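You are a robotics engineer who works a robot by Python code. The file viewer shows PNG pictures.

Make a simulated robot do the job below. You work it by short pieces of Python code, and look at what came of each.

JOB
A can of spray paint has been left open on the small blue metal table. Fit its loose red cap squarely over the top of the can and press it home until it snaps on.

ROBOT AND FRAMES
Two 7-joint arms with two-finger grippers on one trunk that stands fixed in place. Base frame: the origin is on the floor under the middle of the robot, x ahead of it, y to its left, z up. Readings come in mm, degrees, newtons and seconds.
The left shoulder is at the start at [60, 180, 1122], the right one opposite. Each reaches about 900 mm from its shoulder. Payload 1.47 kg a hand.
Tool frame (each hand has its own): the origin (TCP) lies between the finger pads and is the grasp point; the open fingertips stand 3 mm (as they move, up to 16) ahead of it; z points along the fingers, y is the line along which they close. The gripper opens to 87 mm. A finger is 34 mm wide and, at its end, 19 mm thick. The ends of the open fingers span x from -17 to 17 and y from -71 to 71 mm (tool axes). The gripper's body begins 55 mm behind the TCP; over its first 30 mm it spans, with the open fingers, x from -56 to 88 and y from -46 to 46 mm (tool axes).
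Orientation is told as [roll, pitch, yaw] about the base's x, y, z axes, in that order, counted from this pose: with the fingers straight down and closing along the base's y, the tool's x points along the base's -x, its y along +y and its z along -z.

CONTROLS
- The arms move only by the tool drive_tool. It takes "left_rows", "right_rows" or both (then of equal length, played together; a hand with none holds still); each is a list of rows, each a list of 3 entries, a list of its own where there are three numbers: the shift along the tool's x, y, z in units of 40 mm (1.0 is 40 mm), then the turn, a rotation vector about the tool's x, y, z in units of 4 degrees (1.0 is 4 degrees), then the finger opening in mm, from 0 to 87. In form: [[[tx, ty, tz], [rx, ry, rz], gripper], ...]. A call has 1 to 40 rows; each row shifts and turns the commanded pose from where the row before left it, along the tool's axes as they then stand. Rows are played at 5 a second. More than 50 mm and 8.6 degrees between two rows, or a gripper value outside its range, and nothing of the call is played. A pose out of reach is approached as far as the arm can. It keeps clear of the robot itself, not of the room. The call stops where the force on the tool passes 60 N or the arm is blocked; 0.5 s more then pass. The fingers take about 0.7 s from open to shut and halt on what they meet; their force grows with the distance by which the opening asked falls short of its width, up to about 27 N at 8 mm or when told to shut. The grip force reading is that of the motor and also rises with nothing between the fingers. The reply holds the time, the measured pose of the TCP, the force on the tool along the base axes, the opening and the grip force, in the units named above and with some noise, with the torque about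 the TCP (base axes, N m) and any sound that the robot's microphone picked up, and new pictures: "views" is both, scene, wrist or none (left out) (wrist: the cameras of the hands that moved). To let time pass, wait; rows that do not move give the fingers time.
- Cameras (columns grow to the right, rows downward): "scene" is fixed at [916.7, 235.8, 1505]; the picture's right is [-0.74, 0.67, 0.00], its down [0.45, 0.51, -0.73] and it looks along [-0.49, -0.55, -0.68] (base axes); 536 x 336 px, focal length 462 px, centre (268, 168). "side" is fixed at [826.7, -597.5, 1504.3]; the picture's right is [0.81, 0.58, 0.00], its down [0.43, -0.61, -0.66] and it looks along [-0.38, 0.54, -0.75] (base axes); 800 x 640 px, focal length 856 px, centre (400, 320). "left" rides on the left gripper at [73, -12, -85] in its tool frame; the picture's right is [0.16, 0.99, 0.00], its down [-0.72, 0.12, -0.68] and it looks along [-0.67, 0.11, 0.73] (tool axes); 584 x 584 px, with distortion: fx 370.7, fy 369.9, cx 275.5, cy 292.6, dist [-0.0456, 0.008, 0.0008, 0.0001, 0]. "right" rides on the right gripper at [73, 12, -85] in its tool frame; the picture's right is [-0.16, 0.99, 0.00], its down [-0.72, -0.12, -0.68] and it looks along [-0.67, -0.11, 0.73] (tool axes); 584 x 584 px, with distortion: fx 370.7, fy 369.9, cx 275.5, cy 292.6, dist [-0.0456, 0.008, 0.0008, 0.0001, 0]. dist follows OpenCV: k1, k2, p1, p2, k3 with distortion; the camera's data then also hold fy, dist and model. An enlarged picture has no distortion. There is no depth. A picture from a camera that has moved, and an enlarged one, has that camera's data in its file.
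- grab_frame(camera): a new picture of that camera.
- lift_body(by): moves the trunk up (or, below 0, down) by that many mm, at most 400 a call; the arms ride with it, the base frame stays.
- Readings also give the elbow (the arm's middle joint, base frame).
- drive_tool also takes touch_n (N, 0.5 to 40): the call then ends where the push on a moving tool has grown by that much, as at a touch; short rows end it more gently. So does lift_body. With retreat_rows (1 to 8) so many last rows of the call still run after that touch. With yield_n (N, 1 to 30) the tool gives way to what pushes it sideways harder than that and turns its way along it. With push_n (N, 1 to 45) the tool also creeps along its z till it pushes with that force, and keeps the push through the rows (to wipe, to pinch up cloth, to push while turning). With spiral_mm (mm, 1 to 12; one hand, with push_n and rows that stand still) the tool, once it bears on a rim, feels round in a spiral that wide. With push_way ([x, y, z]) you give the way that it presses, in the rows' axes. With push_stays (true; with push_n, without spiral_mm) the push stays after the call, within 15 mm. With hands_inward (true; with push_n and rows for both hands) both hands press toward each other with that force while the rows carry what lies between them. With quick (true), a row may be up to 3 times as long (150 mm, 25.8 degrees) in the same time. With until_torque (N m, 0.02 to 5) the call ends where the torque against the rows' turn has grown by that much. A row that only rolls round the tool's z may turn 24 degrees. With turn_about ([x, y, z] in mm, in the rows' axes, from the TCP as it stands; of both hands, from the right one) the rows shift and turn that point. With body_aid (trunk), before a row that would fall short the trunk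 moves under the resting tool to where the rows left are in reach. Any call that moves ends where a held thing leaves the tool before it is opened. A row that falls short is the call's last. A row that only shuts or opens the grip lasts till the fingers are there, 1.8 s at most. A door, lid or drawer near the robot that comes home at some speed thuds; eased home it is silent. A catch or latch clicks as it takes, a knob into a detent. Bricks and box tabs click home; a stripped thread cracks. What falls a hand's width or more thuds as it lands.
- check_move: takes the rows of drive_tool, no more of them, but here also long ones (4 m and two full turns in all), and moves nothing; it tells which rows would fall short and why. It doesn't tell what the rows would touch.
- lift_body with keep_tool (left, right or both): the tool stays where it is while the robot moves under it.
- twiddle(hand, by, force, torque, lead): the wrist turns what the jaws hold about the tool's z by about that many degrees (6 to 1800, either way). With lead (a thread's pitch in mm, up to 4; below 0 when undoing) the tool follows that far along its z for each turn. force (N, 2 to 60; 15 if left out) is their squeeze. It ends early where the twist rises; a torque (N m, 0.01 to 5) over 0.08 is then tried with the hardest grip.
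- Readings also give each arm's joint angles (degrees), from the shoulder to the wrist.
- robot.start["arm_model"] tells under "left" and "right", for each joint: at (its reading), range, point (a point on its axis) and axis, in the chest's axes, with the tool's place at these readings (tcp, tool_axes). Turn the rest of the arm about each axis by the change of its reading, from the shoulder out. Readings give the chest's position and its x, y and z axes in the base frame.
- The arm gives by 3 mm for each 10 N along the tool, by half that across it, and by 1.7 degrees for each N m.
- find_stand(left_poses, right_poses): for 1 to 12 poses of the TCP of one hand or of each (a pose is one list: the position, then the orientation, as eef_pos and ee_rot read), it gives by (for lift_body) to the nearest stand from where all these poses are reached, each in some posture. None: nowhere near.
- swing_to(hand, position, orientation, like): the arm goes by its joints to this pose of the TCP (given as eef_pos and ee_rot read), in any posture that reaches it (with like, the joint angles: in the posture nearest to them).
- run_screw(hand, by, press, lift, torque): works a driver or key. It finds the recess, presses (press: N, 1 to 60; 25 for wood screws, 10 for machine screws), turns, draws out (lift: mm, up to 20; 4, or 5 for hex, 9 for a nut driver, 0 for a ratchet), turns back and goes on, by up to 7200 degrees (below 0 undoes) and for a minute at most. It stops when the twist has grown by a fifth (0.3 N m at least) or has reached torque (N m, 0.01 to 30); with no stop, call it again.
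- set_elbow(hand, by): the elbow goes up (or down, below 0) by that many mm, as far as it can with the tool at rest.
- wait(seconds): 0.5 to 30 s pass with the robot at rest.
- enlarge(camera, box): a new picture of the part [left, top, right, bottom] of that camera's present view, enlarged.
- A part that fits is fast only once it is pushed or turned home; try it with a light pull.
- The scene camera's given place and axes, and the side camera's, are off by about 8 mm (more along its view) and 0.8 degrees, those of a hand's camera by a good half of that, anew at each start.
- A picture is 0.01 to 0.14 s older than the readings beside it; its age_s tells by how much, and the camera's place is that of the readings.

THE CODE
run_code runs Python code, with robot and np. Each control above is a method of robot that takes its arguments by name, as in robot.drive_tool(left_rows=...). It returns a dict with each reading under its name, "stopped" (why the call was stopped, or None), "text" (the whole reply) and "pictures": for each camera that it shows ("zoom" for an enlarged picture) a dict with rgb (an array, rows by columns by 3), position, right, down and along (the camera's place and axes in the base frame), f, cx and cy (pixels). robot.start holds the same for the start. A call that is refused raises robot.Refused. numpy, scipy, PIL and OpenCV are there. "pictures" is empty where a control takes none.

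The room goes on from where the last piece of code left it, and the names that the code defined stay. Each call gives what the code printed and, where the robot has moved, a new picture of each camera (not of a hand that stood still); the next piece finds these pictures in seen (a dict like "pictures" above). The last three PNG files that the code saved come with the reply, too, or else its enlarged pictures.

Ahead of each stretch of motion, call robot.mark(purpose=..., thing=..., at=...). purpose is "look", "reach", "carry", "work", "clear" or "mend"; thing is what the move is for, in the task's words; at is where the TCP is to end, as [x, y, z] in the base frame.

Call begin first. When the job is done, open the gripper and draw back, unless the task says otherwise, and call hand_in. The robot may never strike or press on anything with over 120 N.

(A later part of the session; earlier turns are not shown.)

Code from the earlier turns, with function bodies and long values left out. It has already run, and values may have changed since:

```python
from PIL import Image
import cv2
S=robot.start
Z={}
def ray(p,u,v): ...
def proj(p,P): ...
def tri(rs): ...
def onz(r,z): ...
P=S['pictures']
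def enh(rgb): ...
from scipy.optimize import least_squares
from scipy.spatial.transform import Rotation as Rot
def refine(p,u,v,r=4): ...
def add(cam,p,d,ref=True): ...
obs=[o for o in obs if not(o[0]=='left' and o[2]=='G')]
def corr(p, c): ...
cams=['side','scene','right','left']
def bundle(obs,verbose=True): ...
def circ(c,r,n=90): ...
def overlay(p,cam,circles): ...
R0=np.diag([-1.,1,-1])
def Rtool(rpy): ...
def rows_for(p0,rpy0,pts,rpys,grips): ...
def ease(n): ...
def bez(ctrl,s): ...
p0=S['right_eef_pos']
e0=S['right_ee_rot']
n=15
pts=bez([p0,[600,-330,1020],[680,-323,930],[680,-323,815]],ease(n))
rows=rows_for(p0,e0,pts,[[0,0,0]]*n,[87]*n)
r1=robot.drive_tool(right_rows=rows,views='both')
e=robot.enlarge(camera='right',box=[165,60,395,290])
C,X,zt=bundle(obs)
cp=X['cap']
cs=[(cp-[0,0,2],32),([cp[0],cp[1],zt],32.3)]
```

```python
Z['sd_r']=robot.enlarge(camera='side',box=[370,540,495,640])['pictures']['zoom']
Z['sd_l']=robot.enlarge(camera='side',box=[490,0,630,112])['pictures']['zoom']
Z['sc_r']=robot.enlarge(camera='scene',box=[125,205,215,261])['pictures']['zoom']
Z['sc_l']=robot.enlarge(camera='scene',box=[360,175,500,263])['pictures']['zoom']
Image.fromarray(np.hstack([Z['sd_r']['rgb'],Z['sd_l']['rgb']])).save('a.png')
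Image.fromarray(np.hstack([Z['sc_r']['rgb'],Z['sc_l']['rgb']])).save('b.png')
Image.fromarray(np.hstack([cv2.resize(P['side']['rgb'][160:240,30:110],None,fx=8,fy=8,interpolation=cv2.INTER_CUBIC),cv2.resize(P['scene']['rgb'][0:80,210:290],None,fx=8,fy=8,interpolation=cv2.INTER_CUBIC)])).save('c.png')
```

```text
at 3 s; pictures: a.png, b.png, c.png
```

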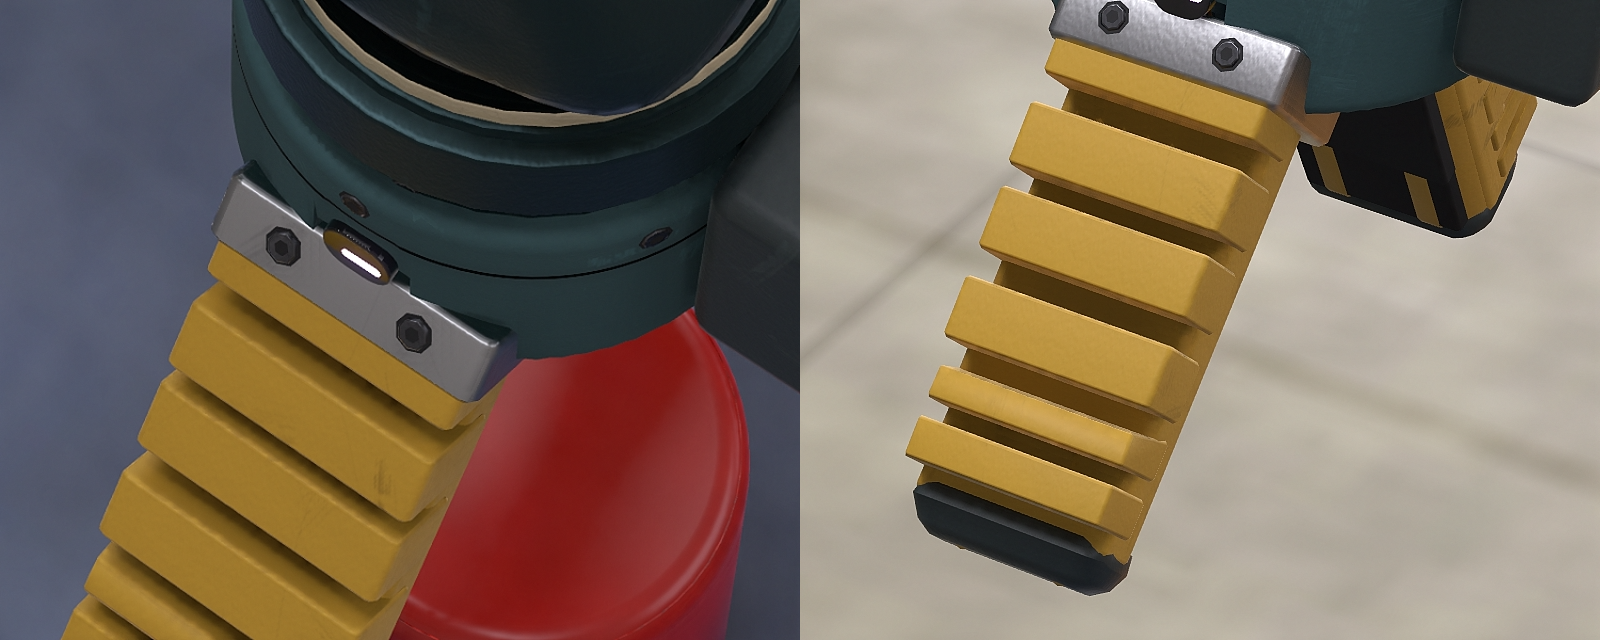

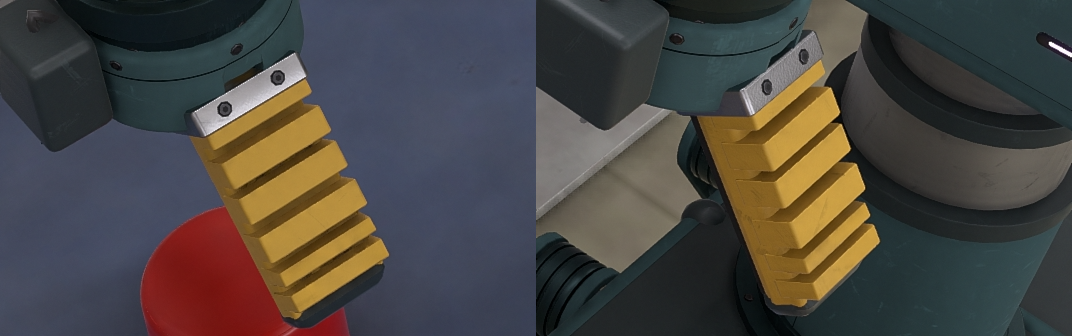

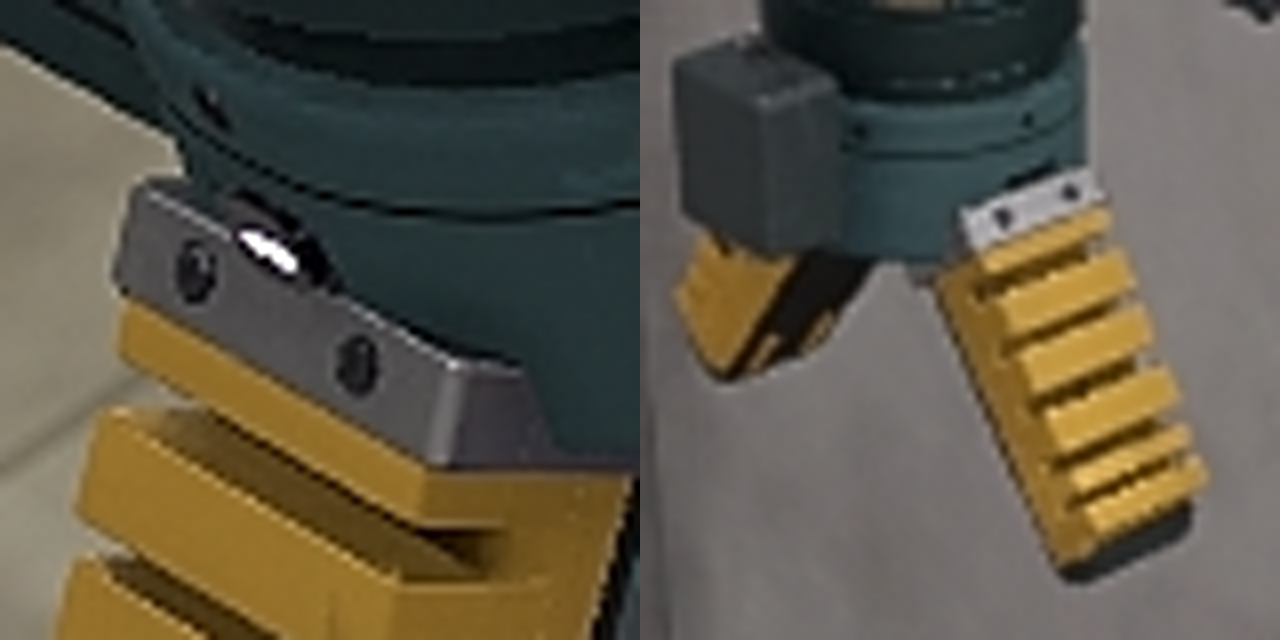

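```python
# screws: (cam,pic,pose,sx(base x sign),sy,u,v)
def pose(r,h): return np.array(r[h+'_eef_pos'],float),Rtool(r[h+'_ee_rot'])
scr=[('side',Z['sd_r'],pose(r1,'right'),-1,-1,283,246),('side',Z['sd_r'],pose(r1,'right'),1,-1,414,333),
('side',Z['sd_l'],pose(r1,'left'),-1,-1,313.5,17),('side',Z['sd_l'],pose(r1,'left'),1,-1,427.5,54),
('scene',Z['sc_r'],pose(r1,'right'),1,1,225,109),('scene',Z['sc_r'],pose(r1,'right'),-1,1,278.5,78),
('scene',Z['sc_l'],pose(r1,'left'),1,1,767.5-536,88),('scene',Z['sc_l'],pose(r1,'left'),-1,1,804-536,57),
('side',P['side'],pose(S,'right'),-1,-1,30+196/8,160+272/8),('side',P['side'],pose(S,'right'),1,-1,30+357/8,160+364/8),
('scene',P['scene'],pose(S,'right'),1,1,210+(1004-640)/8,216/8),('scene',P['scene'],pose(S,'right'),-1,1,210+(1071-640)/8,191/8)]
def bundle(obs,verbose=True):
    names=sorted(set(o[2] for o in obs))
    x0=[np.zeros(24),[700]]
    for k in names:
        rs=[ray(o[1],o[3],o[4]) for o in obs if o[2]==k]
        x0.append(tri(rs)[0] if len(k)>1 else onz(rs[0],700))
    x0.append([9,45,60])
    x0=np.concatenate(x0)
    def res(x):
        C={c:x[6*i:6*i+6] for i,c in enumerate(cams)}
        X={k:x[25+3*i:28+3*i] for i,k in enumerate(names)}
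        r=[]
        for cam,p,k,u,v in obs:
            sig=max(0.7,p['f']*0.0007)
            r+=list((proj(corr(p,C[cam]),X[k])[0]-[u,v])/sig)
        for k in names:
            if len(k)==1: r.append((X[k][2]-x[24])/0.1)
        for c in cams:
            s=1 if c in('side','scene') else 0.55
            r+=list(C[c]/(s*np.array([5,5,8,.5,.5,.5])))
        a,b,c=x[-3:]
        for cam,p,(t,R),sx,sy,u,v in scr:
            W=t+R@[-sx*a,sy*b,-c]
            sig=p['f']*0.9/np.linalg.norm(W-p['position'])
            r+=list((proj(corr(p,C[cam]),W)[0]-[u,v])/sig)
        return np.array(r)
    sol=least_squares(res,x0)
    x=sol.x;sd=np.sqrt(np.diag(np.linalg.inv(sol.jac.T@sol.jac)))
    C={c:x[6*i:6*i+6] for i,c in enumerate(cams)}
    X={k:x[25+3*i:28+3*i] for i,k in enumerate(names)}
    if verbose:
        print('cost',sol.cost,'n',len(sol.fun),'table',x[24],sd[24],'screw',x[-3:])
        for c in cams: print(c,np.round(C[c],2))
        for i,k in enumerate(names):
            if len(k)>1: print(k,np.round(X[k],1),np.round(sd[25+3*i:28+3*i],1))
        for i,o in enumerate(obs):
            if np.abs(sol.fun[2*i:2*i+2]).max()>2: print('out',o[0],o[2],np.round(sol.fun[2*i:2*i+2],1))
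        print(np.round(sol.fun[-2*len(scr):],1))
    return C,X,x[24]
C,X,zt=bundle(obs)
t,R=pose(r1,'right');q=corr(Z['r1'],C['right'])
def tool_onx(q,t,R,u,v,x):
    o,d=ray(q,u,v);o=R.T@(o-t);d=R.T@d
    return np.round(o+d*(x-o[0])/d[0],1)
for nm,(u,v,x) in dict(r_base_near=(383,397,17),r_tip_near=(492,205,17),r_base_far=(367,390,-17),r_tip_far=(484,205,-17),r_bump=(460,241,-17),l_base_near=(114,415,17),l_tip_near=(50,266,17),l_far=(151,413,-17),l_bump=(77,292,-17)).items():
    print(nm,tool_onx(q,t,R,u,v,x))
Z['f1']=robot.enlarge(camera='right',box=[340,170,584,414])['pictures']['zoom']
Z['f2']=robot.enlarge(camera='right',box=[0,230,200,430])['pictures']['zoom']
Z['f3']=robot.enlarge(camera='side',box=[560,0,640,64])['pictures']['zoom']
Image.fromarray(np.hstack([Z['f2']['rgb'],Z['f1']['rgb']])).save('a.png');Image.fromarray(Z['f3']['rgb']).save('b.png')
```

```text
cost 10.255177112034389 n 145 table 720.0736265335428 2.7056148348994418 screw [ 9.32673575 38.19172705 73.08617335]
side [-2.32 -0.31 -1.52  0.04 -0.11  0.14]
scene [ 5.1  -0.1  -3.35  0.97  0.37 -0.09]
right [ 3.97  1.37  7.66  0.06  0.12 -0.  ]
left [ 0.42  0.18 -2.3  -0.01 -0.08  0.05]
cap [ 679.1 -319.9  769.3] [0.9 0.7 2.7]
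noz [ 721.  -151.3  897.6] [0.8 0.6 2.5]
ring [ 721.1 -152.   886.8] [0.8 0.6 2.5]
[ 0.5 -0.3  0.4 -0.3 -0.   0.5  0.   0.6  0.2  0.3  0.1  0.2 -0.2  0.3
 -0.1  0.4 -0.5 -0.3 -0.3 -0.2  0.1 -0.5 -0.  -0.6]
r_base_near [ 17.   21.2 -50. ]
r_tip_near [17.  56.6 -2.8]
r_base_far [-17.   23.2 -27.6]
r_tip_far [-17.   83.3  49.8]
r_bump [-17.   66.3  28.7]
l_base_near [ 17.  -21.5 -49.2]
l_tip_near [ 17.  -55.4  -3.5]
l_far [-17.  -34.1 -29. ]
l_bump [-17.  -79.5  27. ]
at 3 s; pictures: a.png, b.png
```

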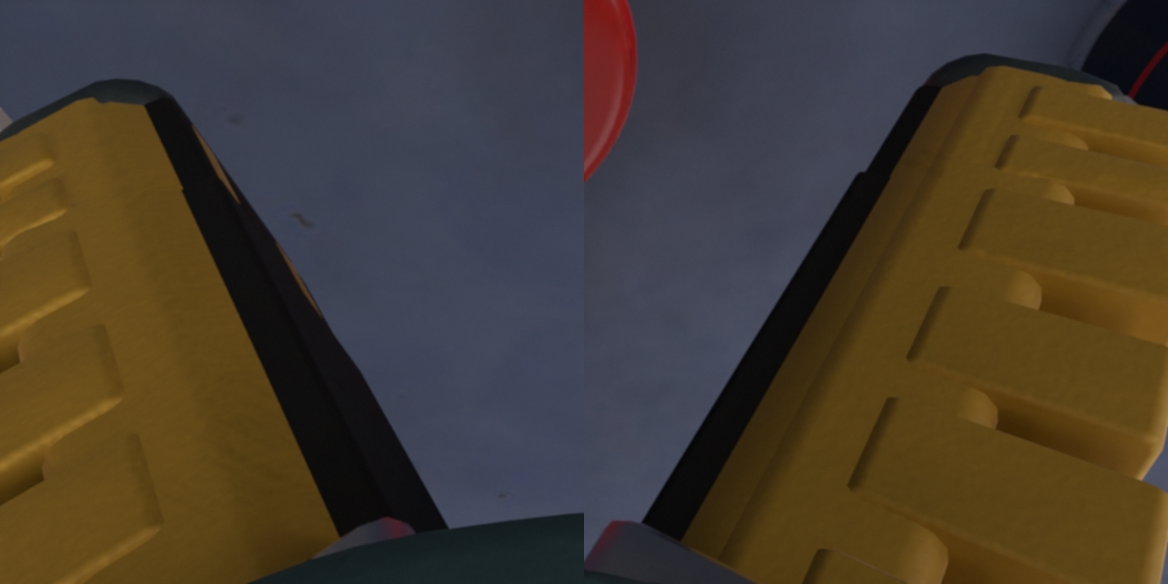

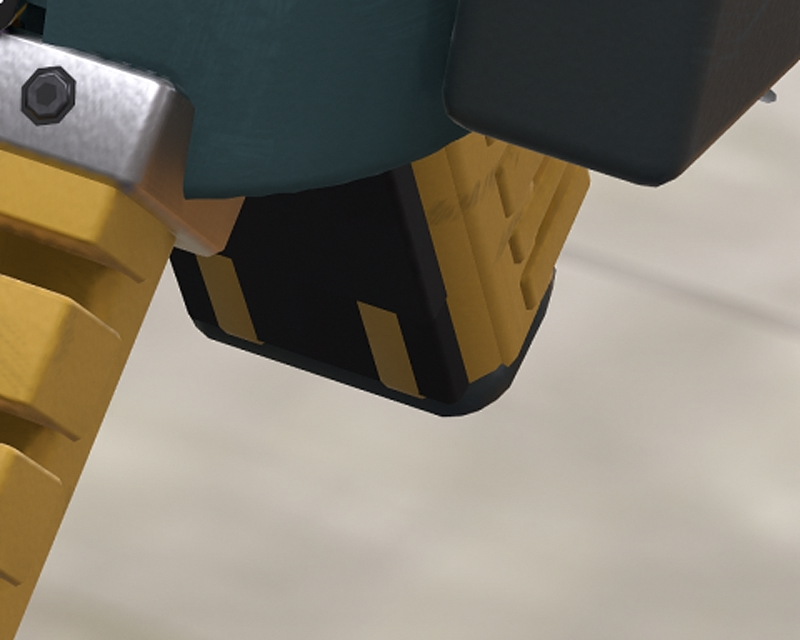

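```python
q1=corr(Z['f1'],C['right']);q2=corr(Z['f2'],C['right'])
for x in (17,15,13):
    print(x,'tipR',tool_onx(q1,t,R,985-584,54,x),'padendR',tool_onx(q1,t,R,925-584,86,x),'stepR',tool_onx(q1,t,R,862-584,173,x),'baseR',tool_onx(q1,t,R,643-584,520,x))
    print(x,'tipL',tool_onx(q2,t,R,120,79,x),'padendL',tool_onx(q2,t,R,168,95,x),'stepL',tool_onx(q2,t,R,215,183,x),'baseL',tool_onx(q2,t,R,400,516,x))
print('nominal',tool_onx(Z['f1'],t,R,985-584,54,14),tool_onx(Z['f2'],t,R,120,79,14))
```

```text
17 tipR [17.  63.2  2.6] padendR [17.  55.4 -1.9] stepR [ 17.   44.7 -14.9] baseR [ 17.   18.9 -48.6]
17 tipL [ 17.  -61.6   2.2] padendL [ 17.  -54.6  -1.8] stepL [ 17.  -43.7 -15.9] baseL [ 17.  -17.9 -48.5]
15 tipR [15.  65.2  5.8] padendR [15.  57.1  1.2] stepR [ 15.   45.9 -12.3] baseR [ 15.   19.1 -47.4]
15 tipL [ 15.  -64.6   5.4] padendL [ 15.  -57.3   1.3] stepL [ 15.  -45.9 -13.4] baseL [ 15.  -19.1 -47.3]
13 tipR [13.  67.2  9.1] padendR [13.  58.8  4.3] stepR [13.  47.2 -9.7] baseR [ 13.   19.3 -46.2]
13 tipL [ 13.  -67.5   8.7] padendL [ 13.  -60.    4.4] stepL [ 13.  -48.2 -10.8] baseL [ 13.  -20.3 -46.1]
nominal [14.  69.6 13.6] [ 14.  -79.4  13.2]
at 3 s; pictures: none, as the robot has not moved
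```

```python
def show(r):
    print({k:r[k] for k in r if k in('stopped','time_s','right_eef_pos','right_ee_rot','right_wrist_force','right_torque','right_width','right_grip_force') or 'sound' in k})
G=np.array([679.1,-319.9,762.5])
robot.mark(purpose='reach',thing='red cap',at=list(G))
p=np.array(r1['right_eef_pos']);n=6
pts=bez([p,[G[0],G[1],795],G],ease(n))
r2=robot.drive_tool(right_rows=rows_for(p,r1['right_ee_rot'],pts,[[0,0,0]]*n,[87,87,84,81,78,75]),views='wrist')
show(r2)
if np.linalg.norm(np.array(r2['right_eef_pos'])-G)<1.6:
    z=[0,0,0]
    r3=robot.drive_tool(right_rows=[[z,z,g] for g in (69,63,57,50,50)],views='both')
    print(r3['text'])
```

```text
{'stopped': None, 'time_s': 5.0, 'right_eef_pos': [680.4, -320.1, 761.9], 'right_ee_rot': [0.1, 0.0, 0.0], 'right_wrist_force': [0.1, 0.9, 0.1], 'right_torque': [-0.01, 0.01, 0.02], 'right_width': 75.5, 'right_grip_force': 1.7}
time_s: 7.2
left_eef_pos: [544.0, 53.7, 1074.6]
left_ee_rot: [0.0, 0.0, 0.0]
left_wrist_force: [0.2, 0.4, -0.3]
left_mean force: [0.05, 0.06, 0.18]
left_torque: [0.01, -0.01, 0.01]
left_width: 86.9
left_grip_force: 0.0
left_joint angles: [-21.0, 33.4, -2.5, 97.0, -20.8, 58.1, 31.2]
left_elbow: [277.8, 199.9, 1419.6]
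right_eef_pos: [680.2, -320.2, 761.6]
right_ee_rot: [0.1, 0.0, 0.0]
right_wrist_force: [0.2, -1.1, -0.2]
right_mean force: [-0.2, 0.16, 0.03]
right_torque: [-0.01, 0.04, 0.01]
right_width: 63.7
right_grip_force: 23.4
right_joint angles: [18.5, 73.8, 3.3, 53.9, -29.6, 50.0, 1.0]
right_elbow: [402.9, -306.3, 1142.5]
right joints allow a turn about the tool's z of: [200.0, -180.0]
trunk travel left (down, up): [-121.0, 109.0]
chest position: [30.6, 1.0, 1122.2]
chest axes: [[1.0, 0.0, 0.0], [0.0, 1.0, 0.0], [0.0, 0.0, 1.0]]
at 7 s; pictures: scene, right, side
```

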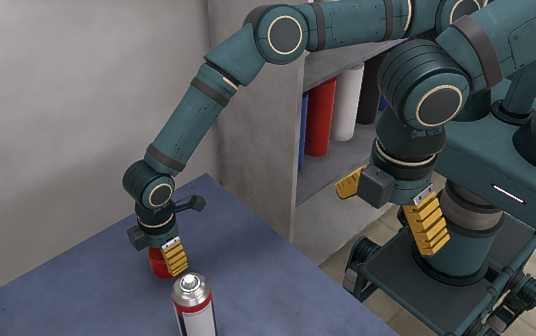

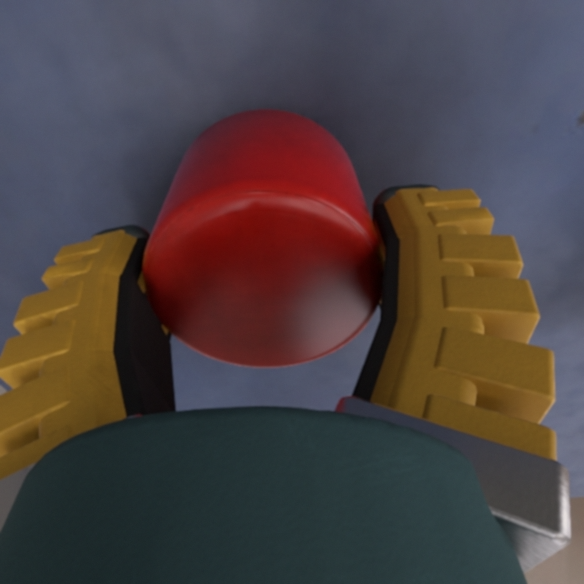

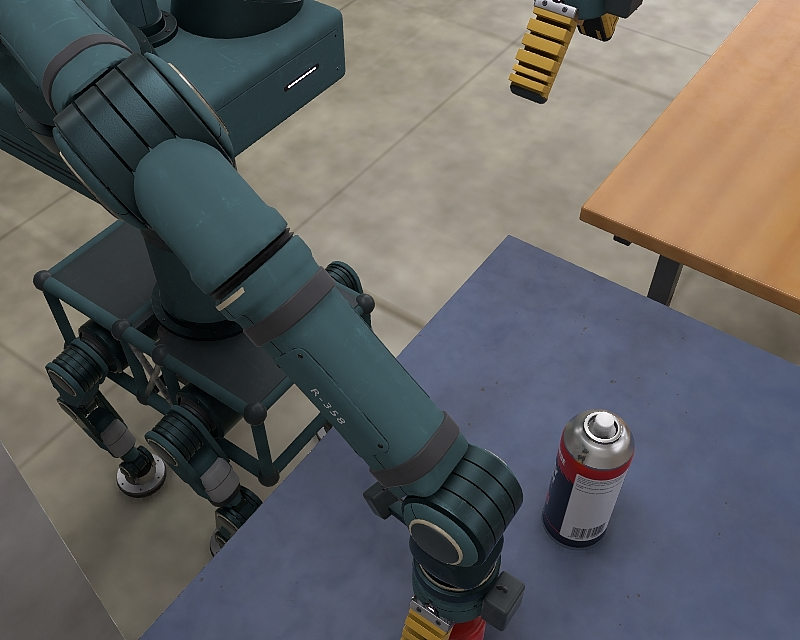

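```python
Z['g0']=robot.enlarge(camera='right',box=[115,90,415,390])['pictures']['zoom']
p=np.array(r3['right_eef_pos'])
off=p-np.array([X['cap'][0],X['cap'][1],zt]);print('tcp - cap bottom',off)
H=np.array([721.1+off[0],-151.9+off[1],951])
ctrl=[p,[680,-322,900],[678,-330,1030],[715,-175,1010],H]
B=bez(ctrl,np.linspace(0,1,200))
d=np.hypot(B[:,0]-721,B[:,1]+152)
print('min cap-bottom z when within 100 mm',(B[d<100,2]-off[2]).min(),'max z',B[:,2].max())
n=16
pts=bez(ctrl,ease(n))
robot.mark(purpose='carry',thing='red cap',at=[722,-152,905])
r4=robot.drive_tool(right_rows=rows_for(p,r3['right_ee_rot'],pts,[r3['right_ee_rot']]*n,[50]*n),views='both')
print(r4['text'])
Z['g1']=robot.enlarge(camera='right',box=[115,90,415,390])['pictures']['zoom']
Z['h_side']=robot.enlarge(camera='side',box=[520,330,720,490])['pictures']['zoom']
Z['h_scene']=robot.enlarge(camera='scene',box=[110,220,270,320])['pictures']['zoom']
Image.fromarray(np.hstack([Z['g0']['rgb'],Z['g1']['rgb']])).save('a.png')
Image.fromarray(Z['h_side']['rgb']).save('b.png');Image.fromarray(Z['h_scene']['rgb']).save('c.png')
```

```text
tcp - cap bottom [ 1.0865349  -0.28368484 41.52637347]
min cap-bottom z when within 100 mm 909.4736265335428 max z 990.800198418492
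time_s: 10.9
left_eef_pos: [544.0, 53.7, 1074.6]
left_ee_rot: [0.0, 0.0, 0.0]
left_wrist_force: [0.3, -0.6, -0.1]
left_torque: [0.0, -0.01, -0.02]
left_width: 86.9
left_grip_force: 0.0
left_joint angles: [-21.0, 33.4, -2.5, 97.0, -20.8, 58.1, 31.2]
left_elbow: [277.8, 199.9, 1419.6]
right_eef_pos: [722.5, -151.2, 951.3]
right_ee_rot: [0.1, -0.1, 0.0]
right_wrist_force: [-0.4, 0.3, 0.4]
right_torque: [0.0, 0.01, -0.02]
right_width: 63.7
right_grip_force: 23.5
right_joint angles: [0.1, 64.7, 7.3, 51.1, -28.8, 68.3, 14.9]
right_elbow: [405.6, -214.2, 1237.3]
right joints allow a turn about the tool's z of: [180.0, -200.0]
trunk travel left (down, up): [-121.0, 109.0]
chest position: [30.6, 1.0, 1122.2]
chest axes: [[1.0, 0.0, 0.0], [0.0, 1.0, 0.0], [0.0, 0.0, 1.0]]
at 11 s; pictures: scene, right, side, a.png, b.png, c.png
```

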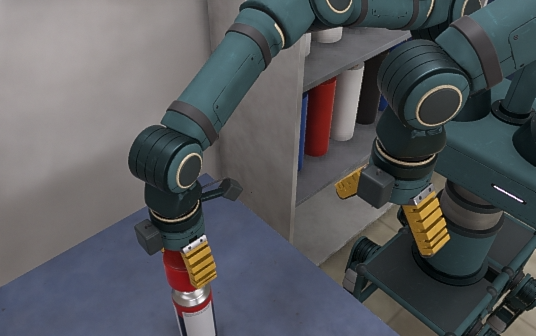

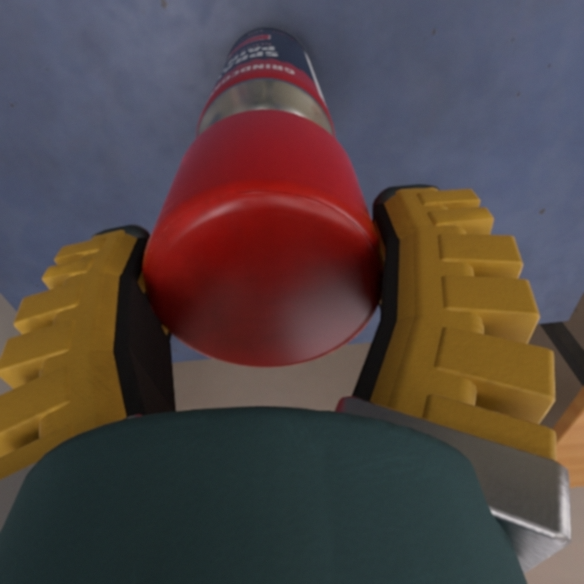

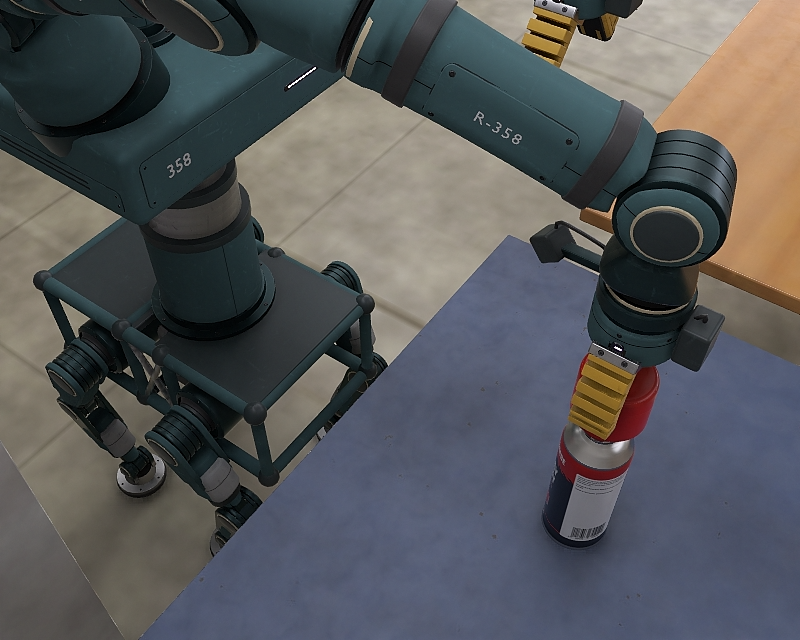

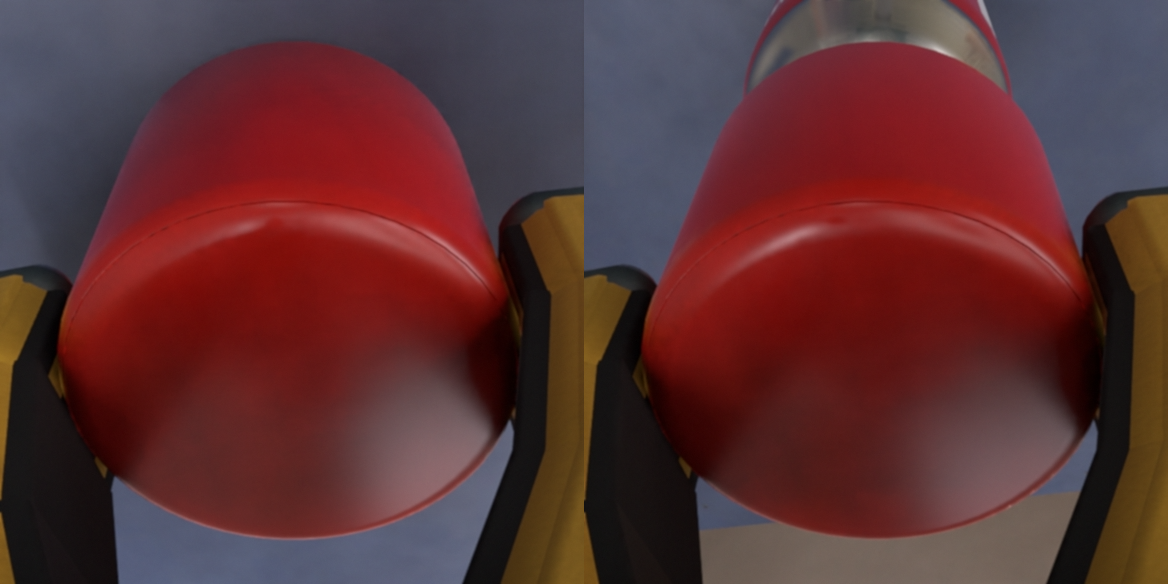

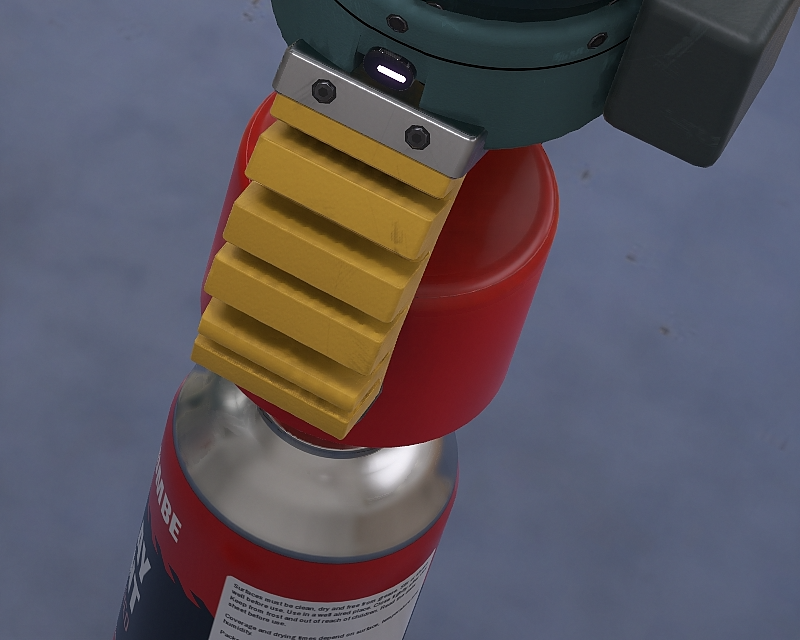

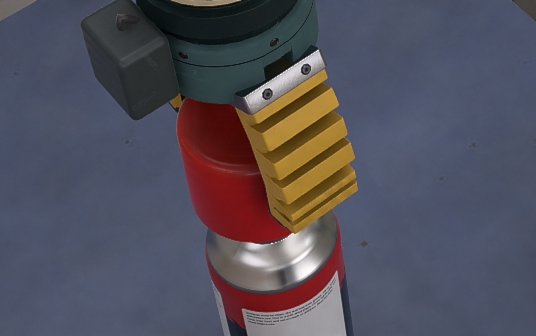

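```python
from scipy.ndimage import map_coordinates, gaussian_filter1d
Z['h_r']=robot.enlarge(camera='right',box=[170,20,360,210])['pictures']['zoom']
Z['h_side']=robot.enlarge(camera='side',box=[535,365,675,477])['pictures']['zoom']
Z['h_scene']=robot.enlarge(camera='scene',box=[140,253,236,313])['pictures']['zoom']
def redness(rgb):
    g=cv2.GaussianBlur(rgb.astype(np.float32),(0,0),0.8)
    return (g[...,0]-g[...,1])/(g[...,0]+g[...,1]+10), g[...,0]-g[...,1]
def edges(p,cam,c,r,sign,span=80,w=10,step=3):
    q=corr(p,C[cam]);Rn,Rl=redness(p['rgb'])
    a0=np.arctan2(q['position'][1]-c[1],q['position'][0]-c[0]);out=[]
    uc=proj(q,c)[0]
    for a in a0+np.radians(np.arange(-span,span+1,step)):
        f=lambda a:proj(q,np.array(c)+[r*np.cos(a),r*np.sin(a),0])[0]
        u=f(a);tg=f(a+.01)-f(a-.01);nn=np.array([tg[1],-tg[0]]);nn/=np.linalg.norm(nn)
        if nn@(u-uc)<0: nn=-nn
        s=np.arange(-w,w+.1,.25);pp=u+s[:,None]*nn
        if (pp<1).any() or (pp[:,0]>Rn.shape[1]-2).any() or (pp[:,1]>Rn.shape[0]-2).any(): continue
        v=map_coordinates(Rn,[pp[:,1]-.5,pp[:,0]-.5],order=1);vl=map_coordinates(Rl,[pp[:,1]-.5,pp[:,0]-.5],order=1)
        red,oth=(v[:4].mean(),v[-4:].mean()) if sign<0 else (v[-4:].mean(),v[:4].mean())
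        e=pp[-1 if sign<0 else 0].astype(int);col=p['rgb'][e[1],e[0]].astype(float)
        if red<0.4 or oth>0.22 or (col[1]-col[2])/(col[1]+col[2]+1)>0.3: continue
        g=np.gradient(vl)*sign;i=np.argmax(g);out.append(pp[i])
    return np.array(out)
def fitcirc(E,c0,r0):
    def res(x):
        rr=[]
        for p,cam,pts in E:
            q=corr(p,C[cam])
            rr+=[np.linalg.norm(onz(ray(q,u,v),x[2])[:2]-x[:2])-x[3] for u,v in pts]
        return np.array(rr)
    s=least_squares(res,np.r_[c0,r0],loss='soft_l1',f_scale=.2)
    return np.round(s.x,2),np.round(np.std(s.fun),2)
t4=np.array(r4['right_eef_pos']);cb=t4-off
V=[('h_side','side'),('h_scene','scene'),('h_r','right')]
sh=np.array([721.1,-152,865.3])
Ecap=[(Z[k],c,edges(Z[k],c,cb,32.3,-1,span=65 if c=='right' else 80)) for k,c in V]
Ecan=[(Z[k],c,edges(Z[k],c,sh,31.5,1,span=62,w=8)) for k,c in V]
print('pred cap',cb)
print('cap',fitcirc(Ecap,cb,32.3),[len(e[2]) for e in Ecap]);print('can',fitcirc(Ecan,sh,31.5),[len(e[2]) for e in Ecan])
print('cap2',fitcirc(Ecap[:2],cb,32.3));print('can2',fitcirc(Ecan[:2],sh,31.5))
for (k,c),e1,e2,fn in zip(V,Ecap,Ecan,'abc'):
    im=Z[k]['rgb'].copy()
    for u,v in list(e1[2])+list(e2[2]): cv2.circle(im,(int(u),int(v)),1,(0,255,255),-1)
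    Image.fromarray(im).save(fn+'.png')
```

```text
pred cap [ 721.4134651  -150.91631516  909.77362653]
cap (array([ 721.57, -150.85,  911.21,   32.74]), np.float64(0.49)) [37, 32, 25]
can (array([ 721.29, -151.81,  865.37,   31.46]), np.float64(0.16)) [42, 42, 30]
cap2 (array([ 721.55, -150.92,  911.07,   32.68]), np.float64(0.5))
can2 (array([ 721.28, -151.84,  864.95,   31.23]), np.float64(0.05))
at 11 s; pictures: a.png, b.png, c.png
```

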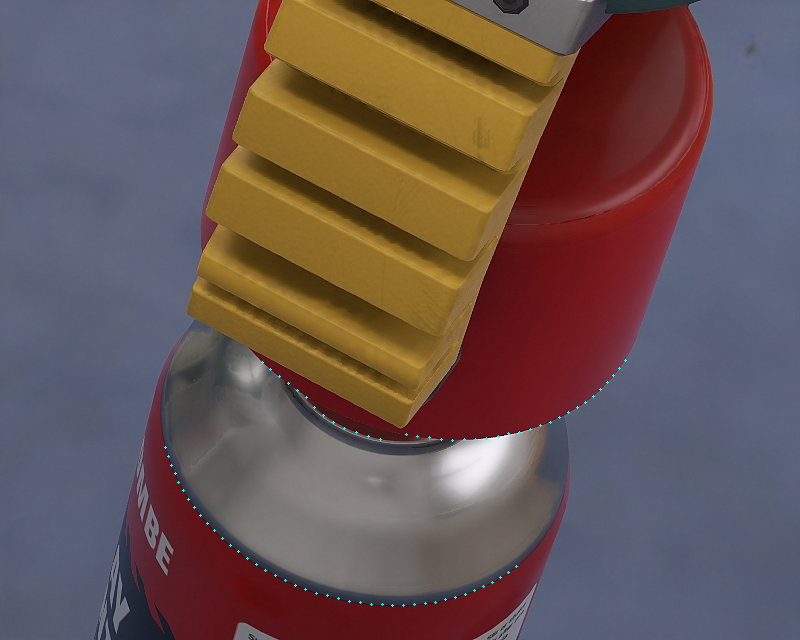

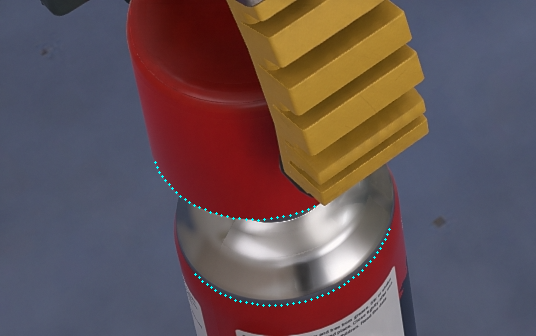

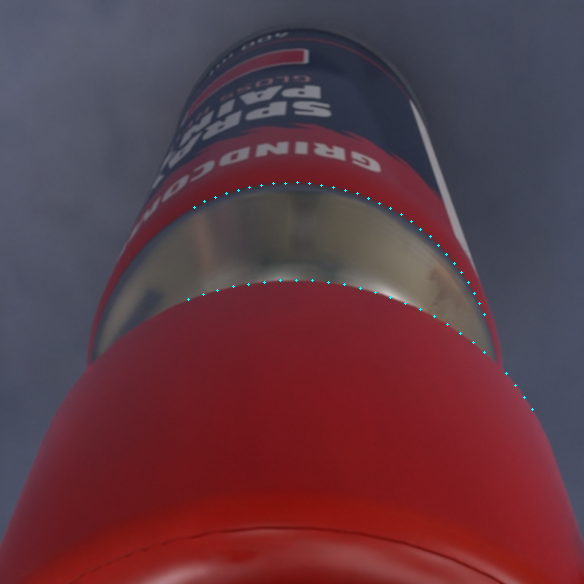

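```python
T=t4+[-0.25,-0.92,-37]
robot.mark(purpose='carry',thing='red cap',at=[float(T[0]),float(T[1]),905])
n=5
pts=[[T[0],T[1],t4[2]+s*(T[2]-t4[2])] for s in ease(n)]
r5=robot.drive_tool(right_rows=rows_for(t4,[0,0,0],pts,[[0,0,0]]*n,[50]*n));show(r5)
t5=np.array(r5['right_eef_pos']);err=T[:2]-t5[:2];print('err',err)
if np.linalg.norm(err)<1.2:
    pts=[[T[0],T[1],t5[2]-2*(i+1)] for i in range(10)]
    r6=robot.drive_tool(right_rows=rows_for(t5,[0,0,0],pts,[[0,0,0]]*10,[50]*10),touch_n=4,views='both');print(r6['text'])
Z['k_r']=robot.enlarge(camera='right',box=[115,40,415,340])['pictures']['zoom']
Z['k_side']=robot.enlarge(camera='side',box=[535,385,675,497])['pictures']['zoom']
Z['k_scene']=robot.enlarge(camera='scene',box=[140,263,236,323])['pictures']['zoom']
```

```text
{'stopped': None, 'time_s': 12.3, 'right_eef_pos': [722.0, -153.6, 914.5], 'right_ee_rot': [0.1, 0.0, 0.0], 'right_wrist_force': [-0.1, 0.3, 0.3], 'right_torque': [0.0, -0.01, 0.01], 'right_width': 63.7, 'right_grip_force': 23.6}
err [0.25 1.48]
at 12 s; pictures: scene, right, side, 042_zoom.png, 043_zoom.png, 044_zoom.png
```

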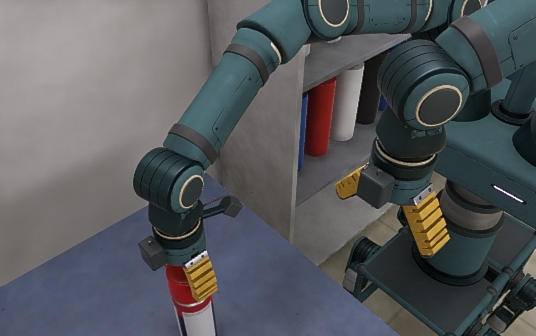

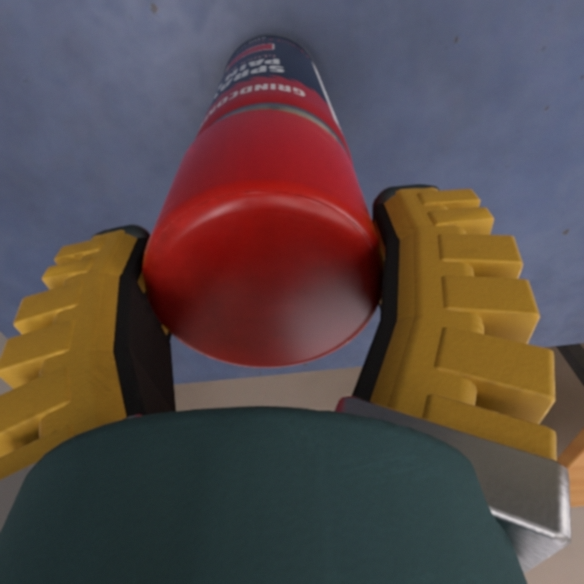

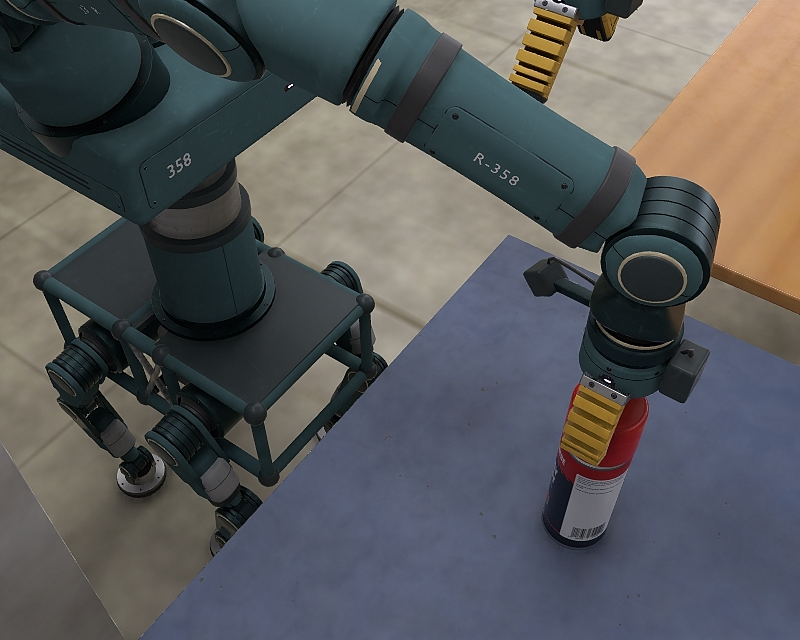

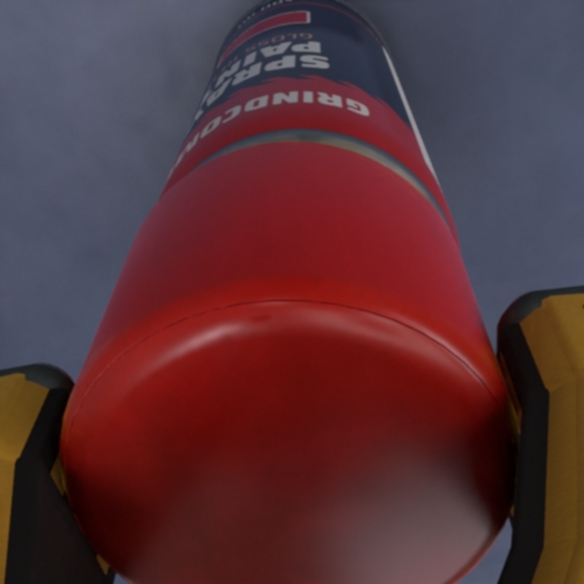

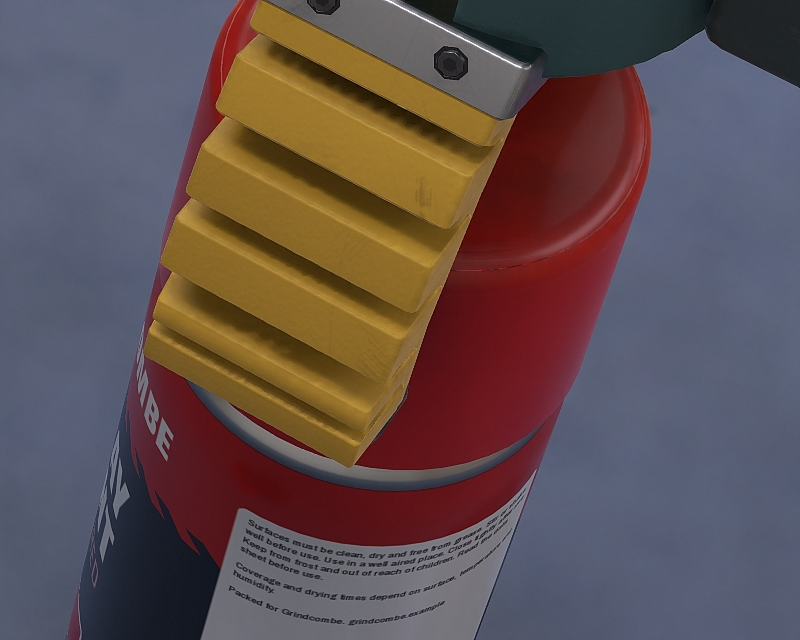

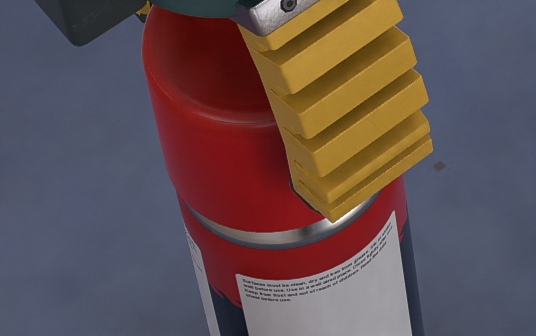

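```python
print(Z['k_r']['position'],Z['h_r']['position'],seen['right']['position'])
def fit_fixed(E,c0,r):
    def res(x):
        rr=[]
        for p,cam,pts in E:
            q=corr(p,C[cam])
            rr+=[np.linalg.norm(onz(ray(q,u,v),x[2])[:2]-x[:2])-r for u,v in pts]
        return np.array(rr)
    s=least_squares(res,c0,loss='cauchy',f_scale=.15)
    return np.round(s.x,2),np.round(np.median(np.abs(s.fun)),2)
V2=[('k_side','side'),('k_scene','scene'),('k_r','right')]
cb5=t5-off
E5=[(Z[k],c,edges(Z[k],c,cb5,32.2,-1,span=60,w=5 if c=='side' else 4,step=2)) for k,c in V2]
print([len(e[2]) for e in E5])
print('before',fit_fixed(Ecap,cb,32.4),fit_fixed(Ecap[:2],cb,32.4))
print('now',fit_fixed(E5,cb5,32.4),fit_fixed(E5[:2],cb5,32.4),'pred',cb5)
print('can',fit_fixed(Ecan,sh,31.3),fit_fixed(Ecan[:2],sh,31.3))
```

```text
[ 647.8 -142.5 1000. ] [ 648.5 -139.2 1037.2] [ 647.8 -142.5 1000. ]
[19, 37, 31]
before (array([ 721.71, -150.83,  910.81]), np.float64(0.09)) (array([ 721.78, -150.87,  910.9 ]), np.float64(0.07))
now (array([ 721.  , -153.08,  873.77]), np.float64(0.14)) (array([ 721.72, -153.08,  874.7 ]), np.float64(0.03)) pred [ 720.9134651  -153.31631516  872.97362653]
can (array([ 721.27, -151.83,  865.07]), np.float64(0.05)) (array([ 721.28, -151.84,  865.08]), np.float64(0.03))
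at 12 s; pictures: none, as the robot has not moved
```

```python
z=[0,0,0]
rows=[[[0,1.15/40,1/40],z,50]]+[[[0,0,1.5/40],z,50]]*12
r6=robot.drive_tool(right_rows=rows,touch_n=4,views='both');print(r6['text'])
def shots():
    Z['k_r']=robot.enlarge(camera='right',box=[115,40,415,340])['pictures']['zoom']
    Z['k_side']=robot.enlarge(camera='side',box=[535,385,675,497])['pictures']['zoom']
    Z['k_scene']=robot.enlarge(camera='scene',box=[140,263,236,323])['pictures']['zoom']
    return {k:Z[k] for k in('k_r','k_side','k_scene')}
K5={k:Z[k] for k in('k_r','k_side','k_scene')}
K6=shots()
```

```text
time_s: 14.1
left_eef_pos: [544.0, 53.7, 1074.6]
left_ee_rot: [0.0, 0.0, 0.0]
left_wrist_force: [-0.6, 0.1, 0.1]
left_torque: [0.02, 0.03, 0.0]
left_width: 86.9
left_grip_force: 0.2
left_joint angles: [-21.0, 33.4, -2.5, 97.0, -20.8, 58.1, 31.2]
left_elbow: [277.8, 199.9, 1419.6]
right_eef_pos: [721.9, -151.8, 908.5]
right_ee_rot: [0.1, 0.0, 0.0]
right_wrist_force: [-0.5, -1.2, 0.3]
right_torque: [0.0, -0.03, -0.04]
right_width: 63.7
right_grip_force: 23.6
right_joint angles: [1.1, 68.0, 6.5, 51.5, -29.1, 64.4, 15.0]
right_elbow: [410.2, -220.2, 1219.3]
right joints allow a turn about the tool's z of: [180.0, -200.0]
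trunk travel left (down, up): [-121.0, 109.0]
chest position: [30.5, 1.0, 1122.2]
chest axes: [[1.0, 0.0, 0.0], [0.0, 1.0, 0.0], [0.0, 0.0, 1.0]]
stopped in row 6 (right hand): the force on the tool changed by as much as was asked; the commanded pose now lies on the row's line, as far along as the tool got
at 14 s; pictures: scene, right, side, 047_zoom.png, 048_zoom.png, 049_zoom.png
```

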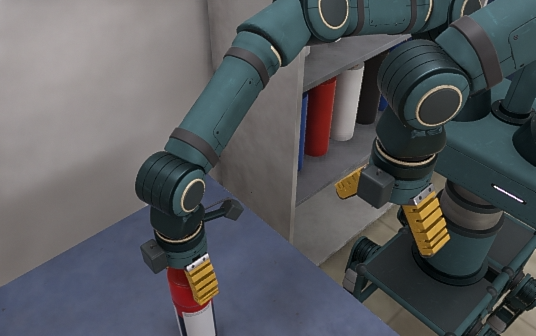

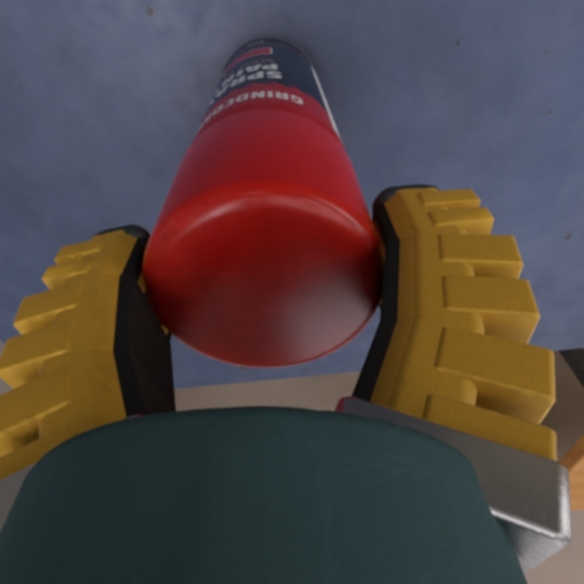

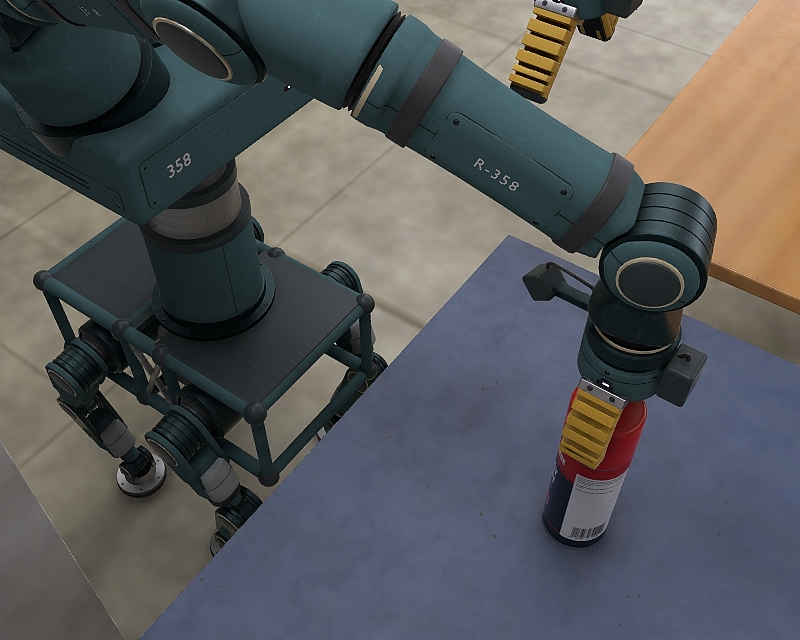

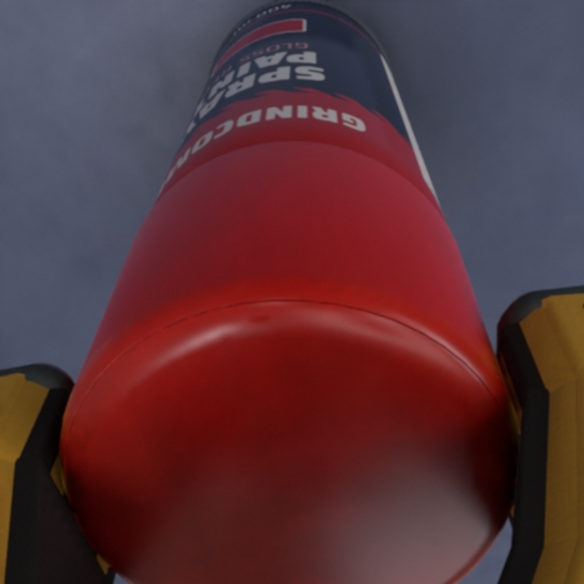

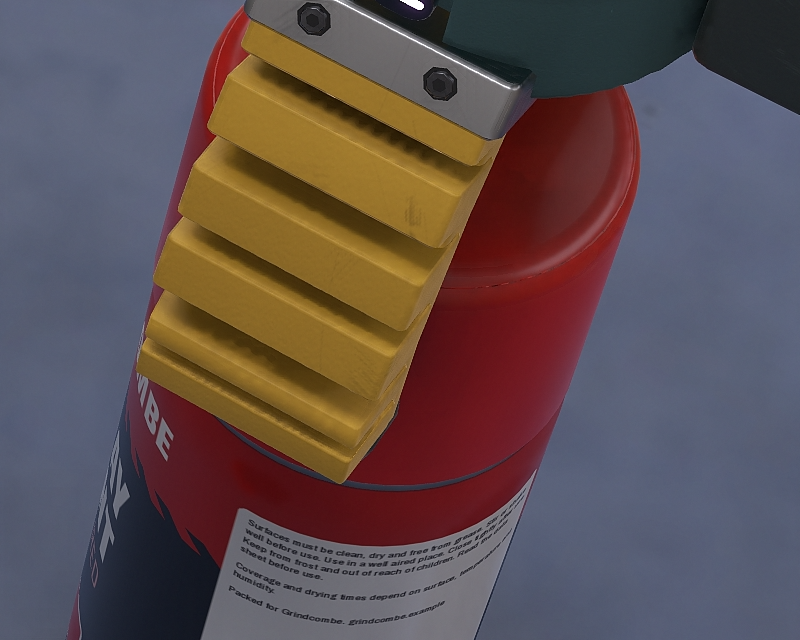

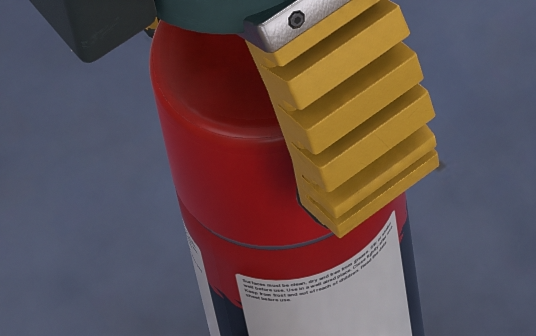

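```python
robot.mark(purpose='work',thing='red cap',at=[722,-152,904])
r7=robot.drive_tool(right_rows=[[z,z,50]]*8,push_n=30,views='both');print(r7['text'])
K7=shots()
```

```text
time_s: 16.0
left_eef_pos: [542.1, 54.5, 1075.7]
left_ee_rot: [0.0, -0.1, 0.0]
left_wrist_force: [0.6, -0.3, 0.3]
left_mean force: [0.01, 0.17, -0.03]
left_torque: [-0.03, 0.02, 0.0]
left_width: 86.9
left_grip_force: 0.1
left_joint angles: [-21.0, 33.4, -2.5, 97.0, -20.8, 58.0, 31.2]
left_elbow: [277.8, 199.9, 1419.6]
right_eef_pos: [723.7, -153.0, 901.8]
right_ee_rot: [0.1, -0.5, -0.2]
right_wrist_force: [-2.5, -3.4, 26.5]
right_mean force: [-2.22, -1.55, 20.5]
right_torque: [-0.04, 0.01, 0.04]
right_width: 65.8
right_grip_force: 23.4
right_joint angles: [1.2, 68.9, 6.2, 50.9, -29.2, 63.4, 15.0]
right_elbow: [413.6, -217.3, 1209.7]
right joints allow a turn about the tool's z of: [180.0, -200.0]
trunk travel left (down, up): [-121.0, 109.0]
chest position: [26.8, -0.7, 1121.3]
chest axes: [[1.0, 0.0, 0.0023], [0.0, 1.0, -0.0003], [-0.0023, 0.0003, 1.0]]
heard: snap
at 16 s; pictures: scene, right, side, 052_zoom.png, 053_zoom.png, 054_zoom.png
```

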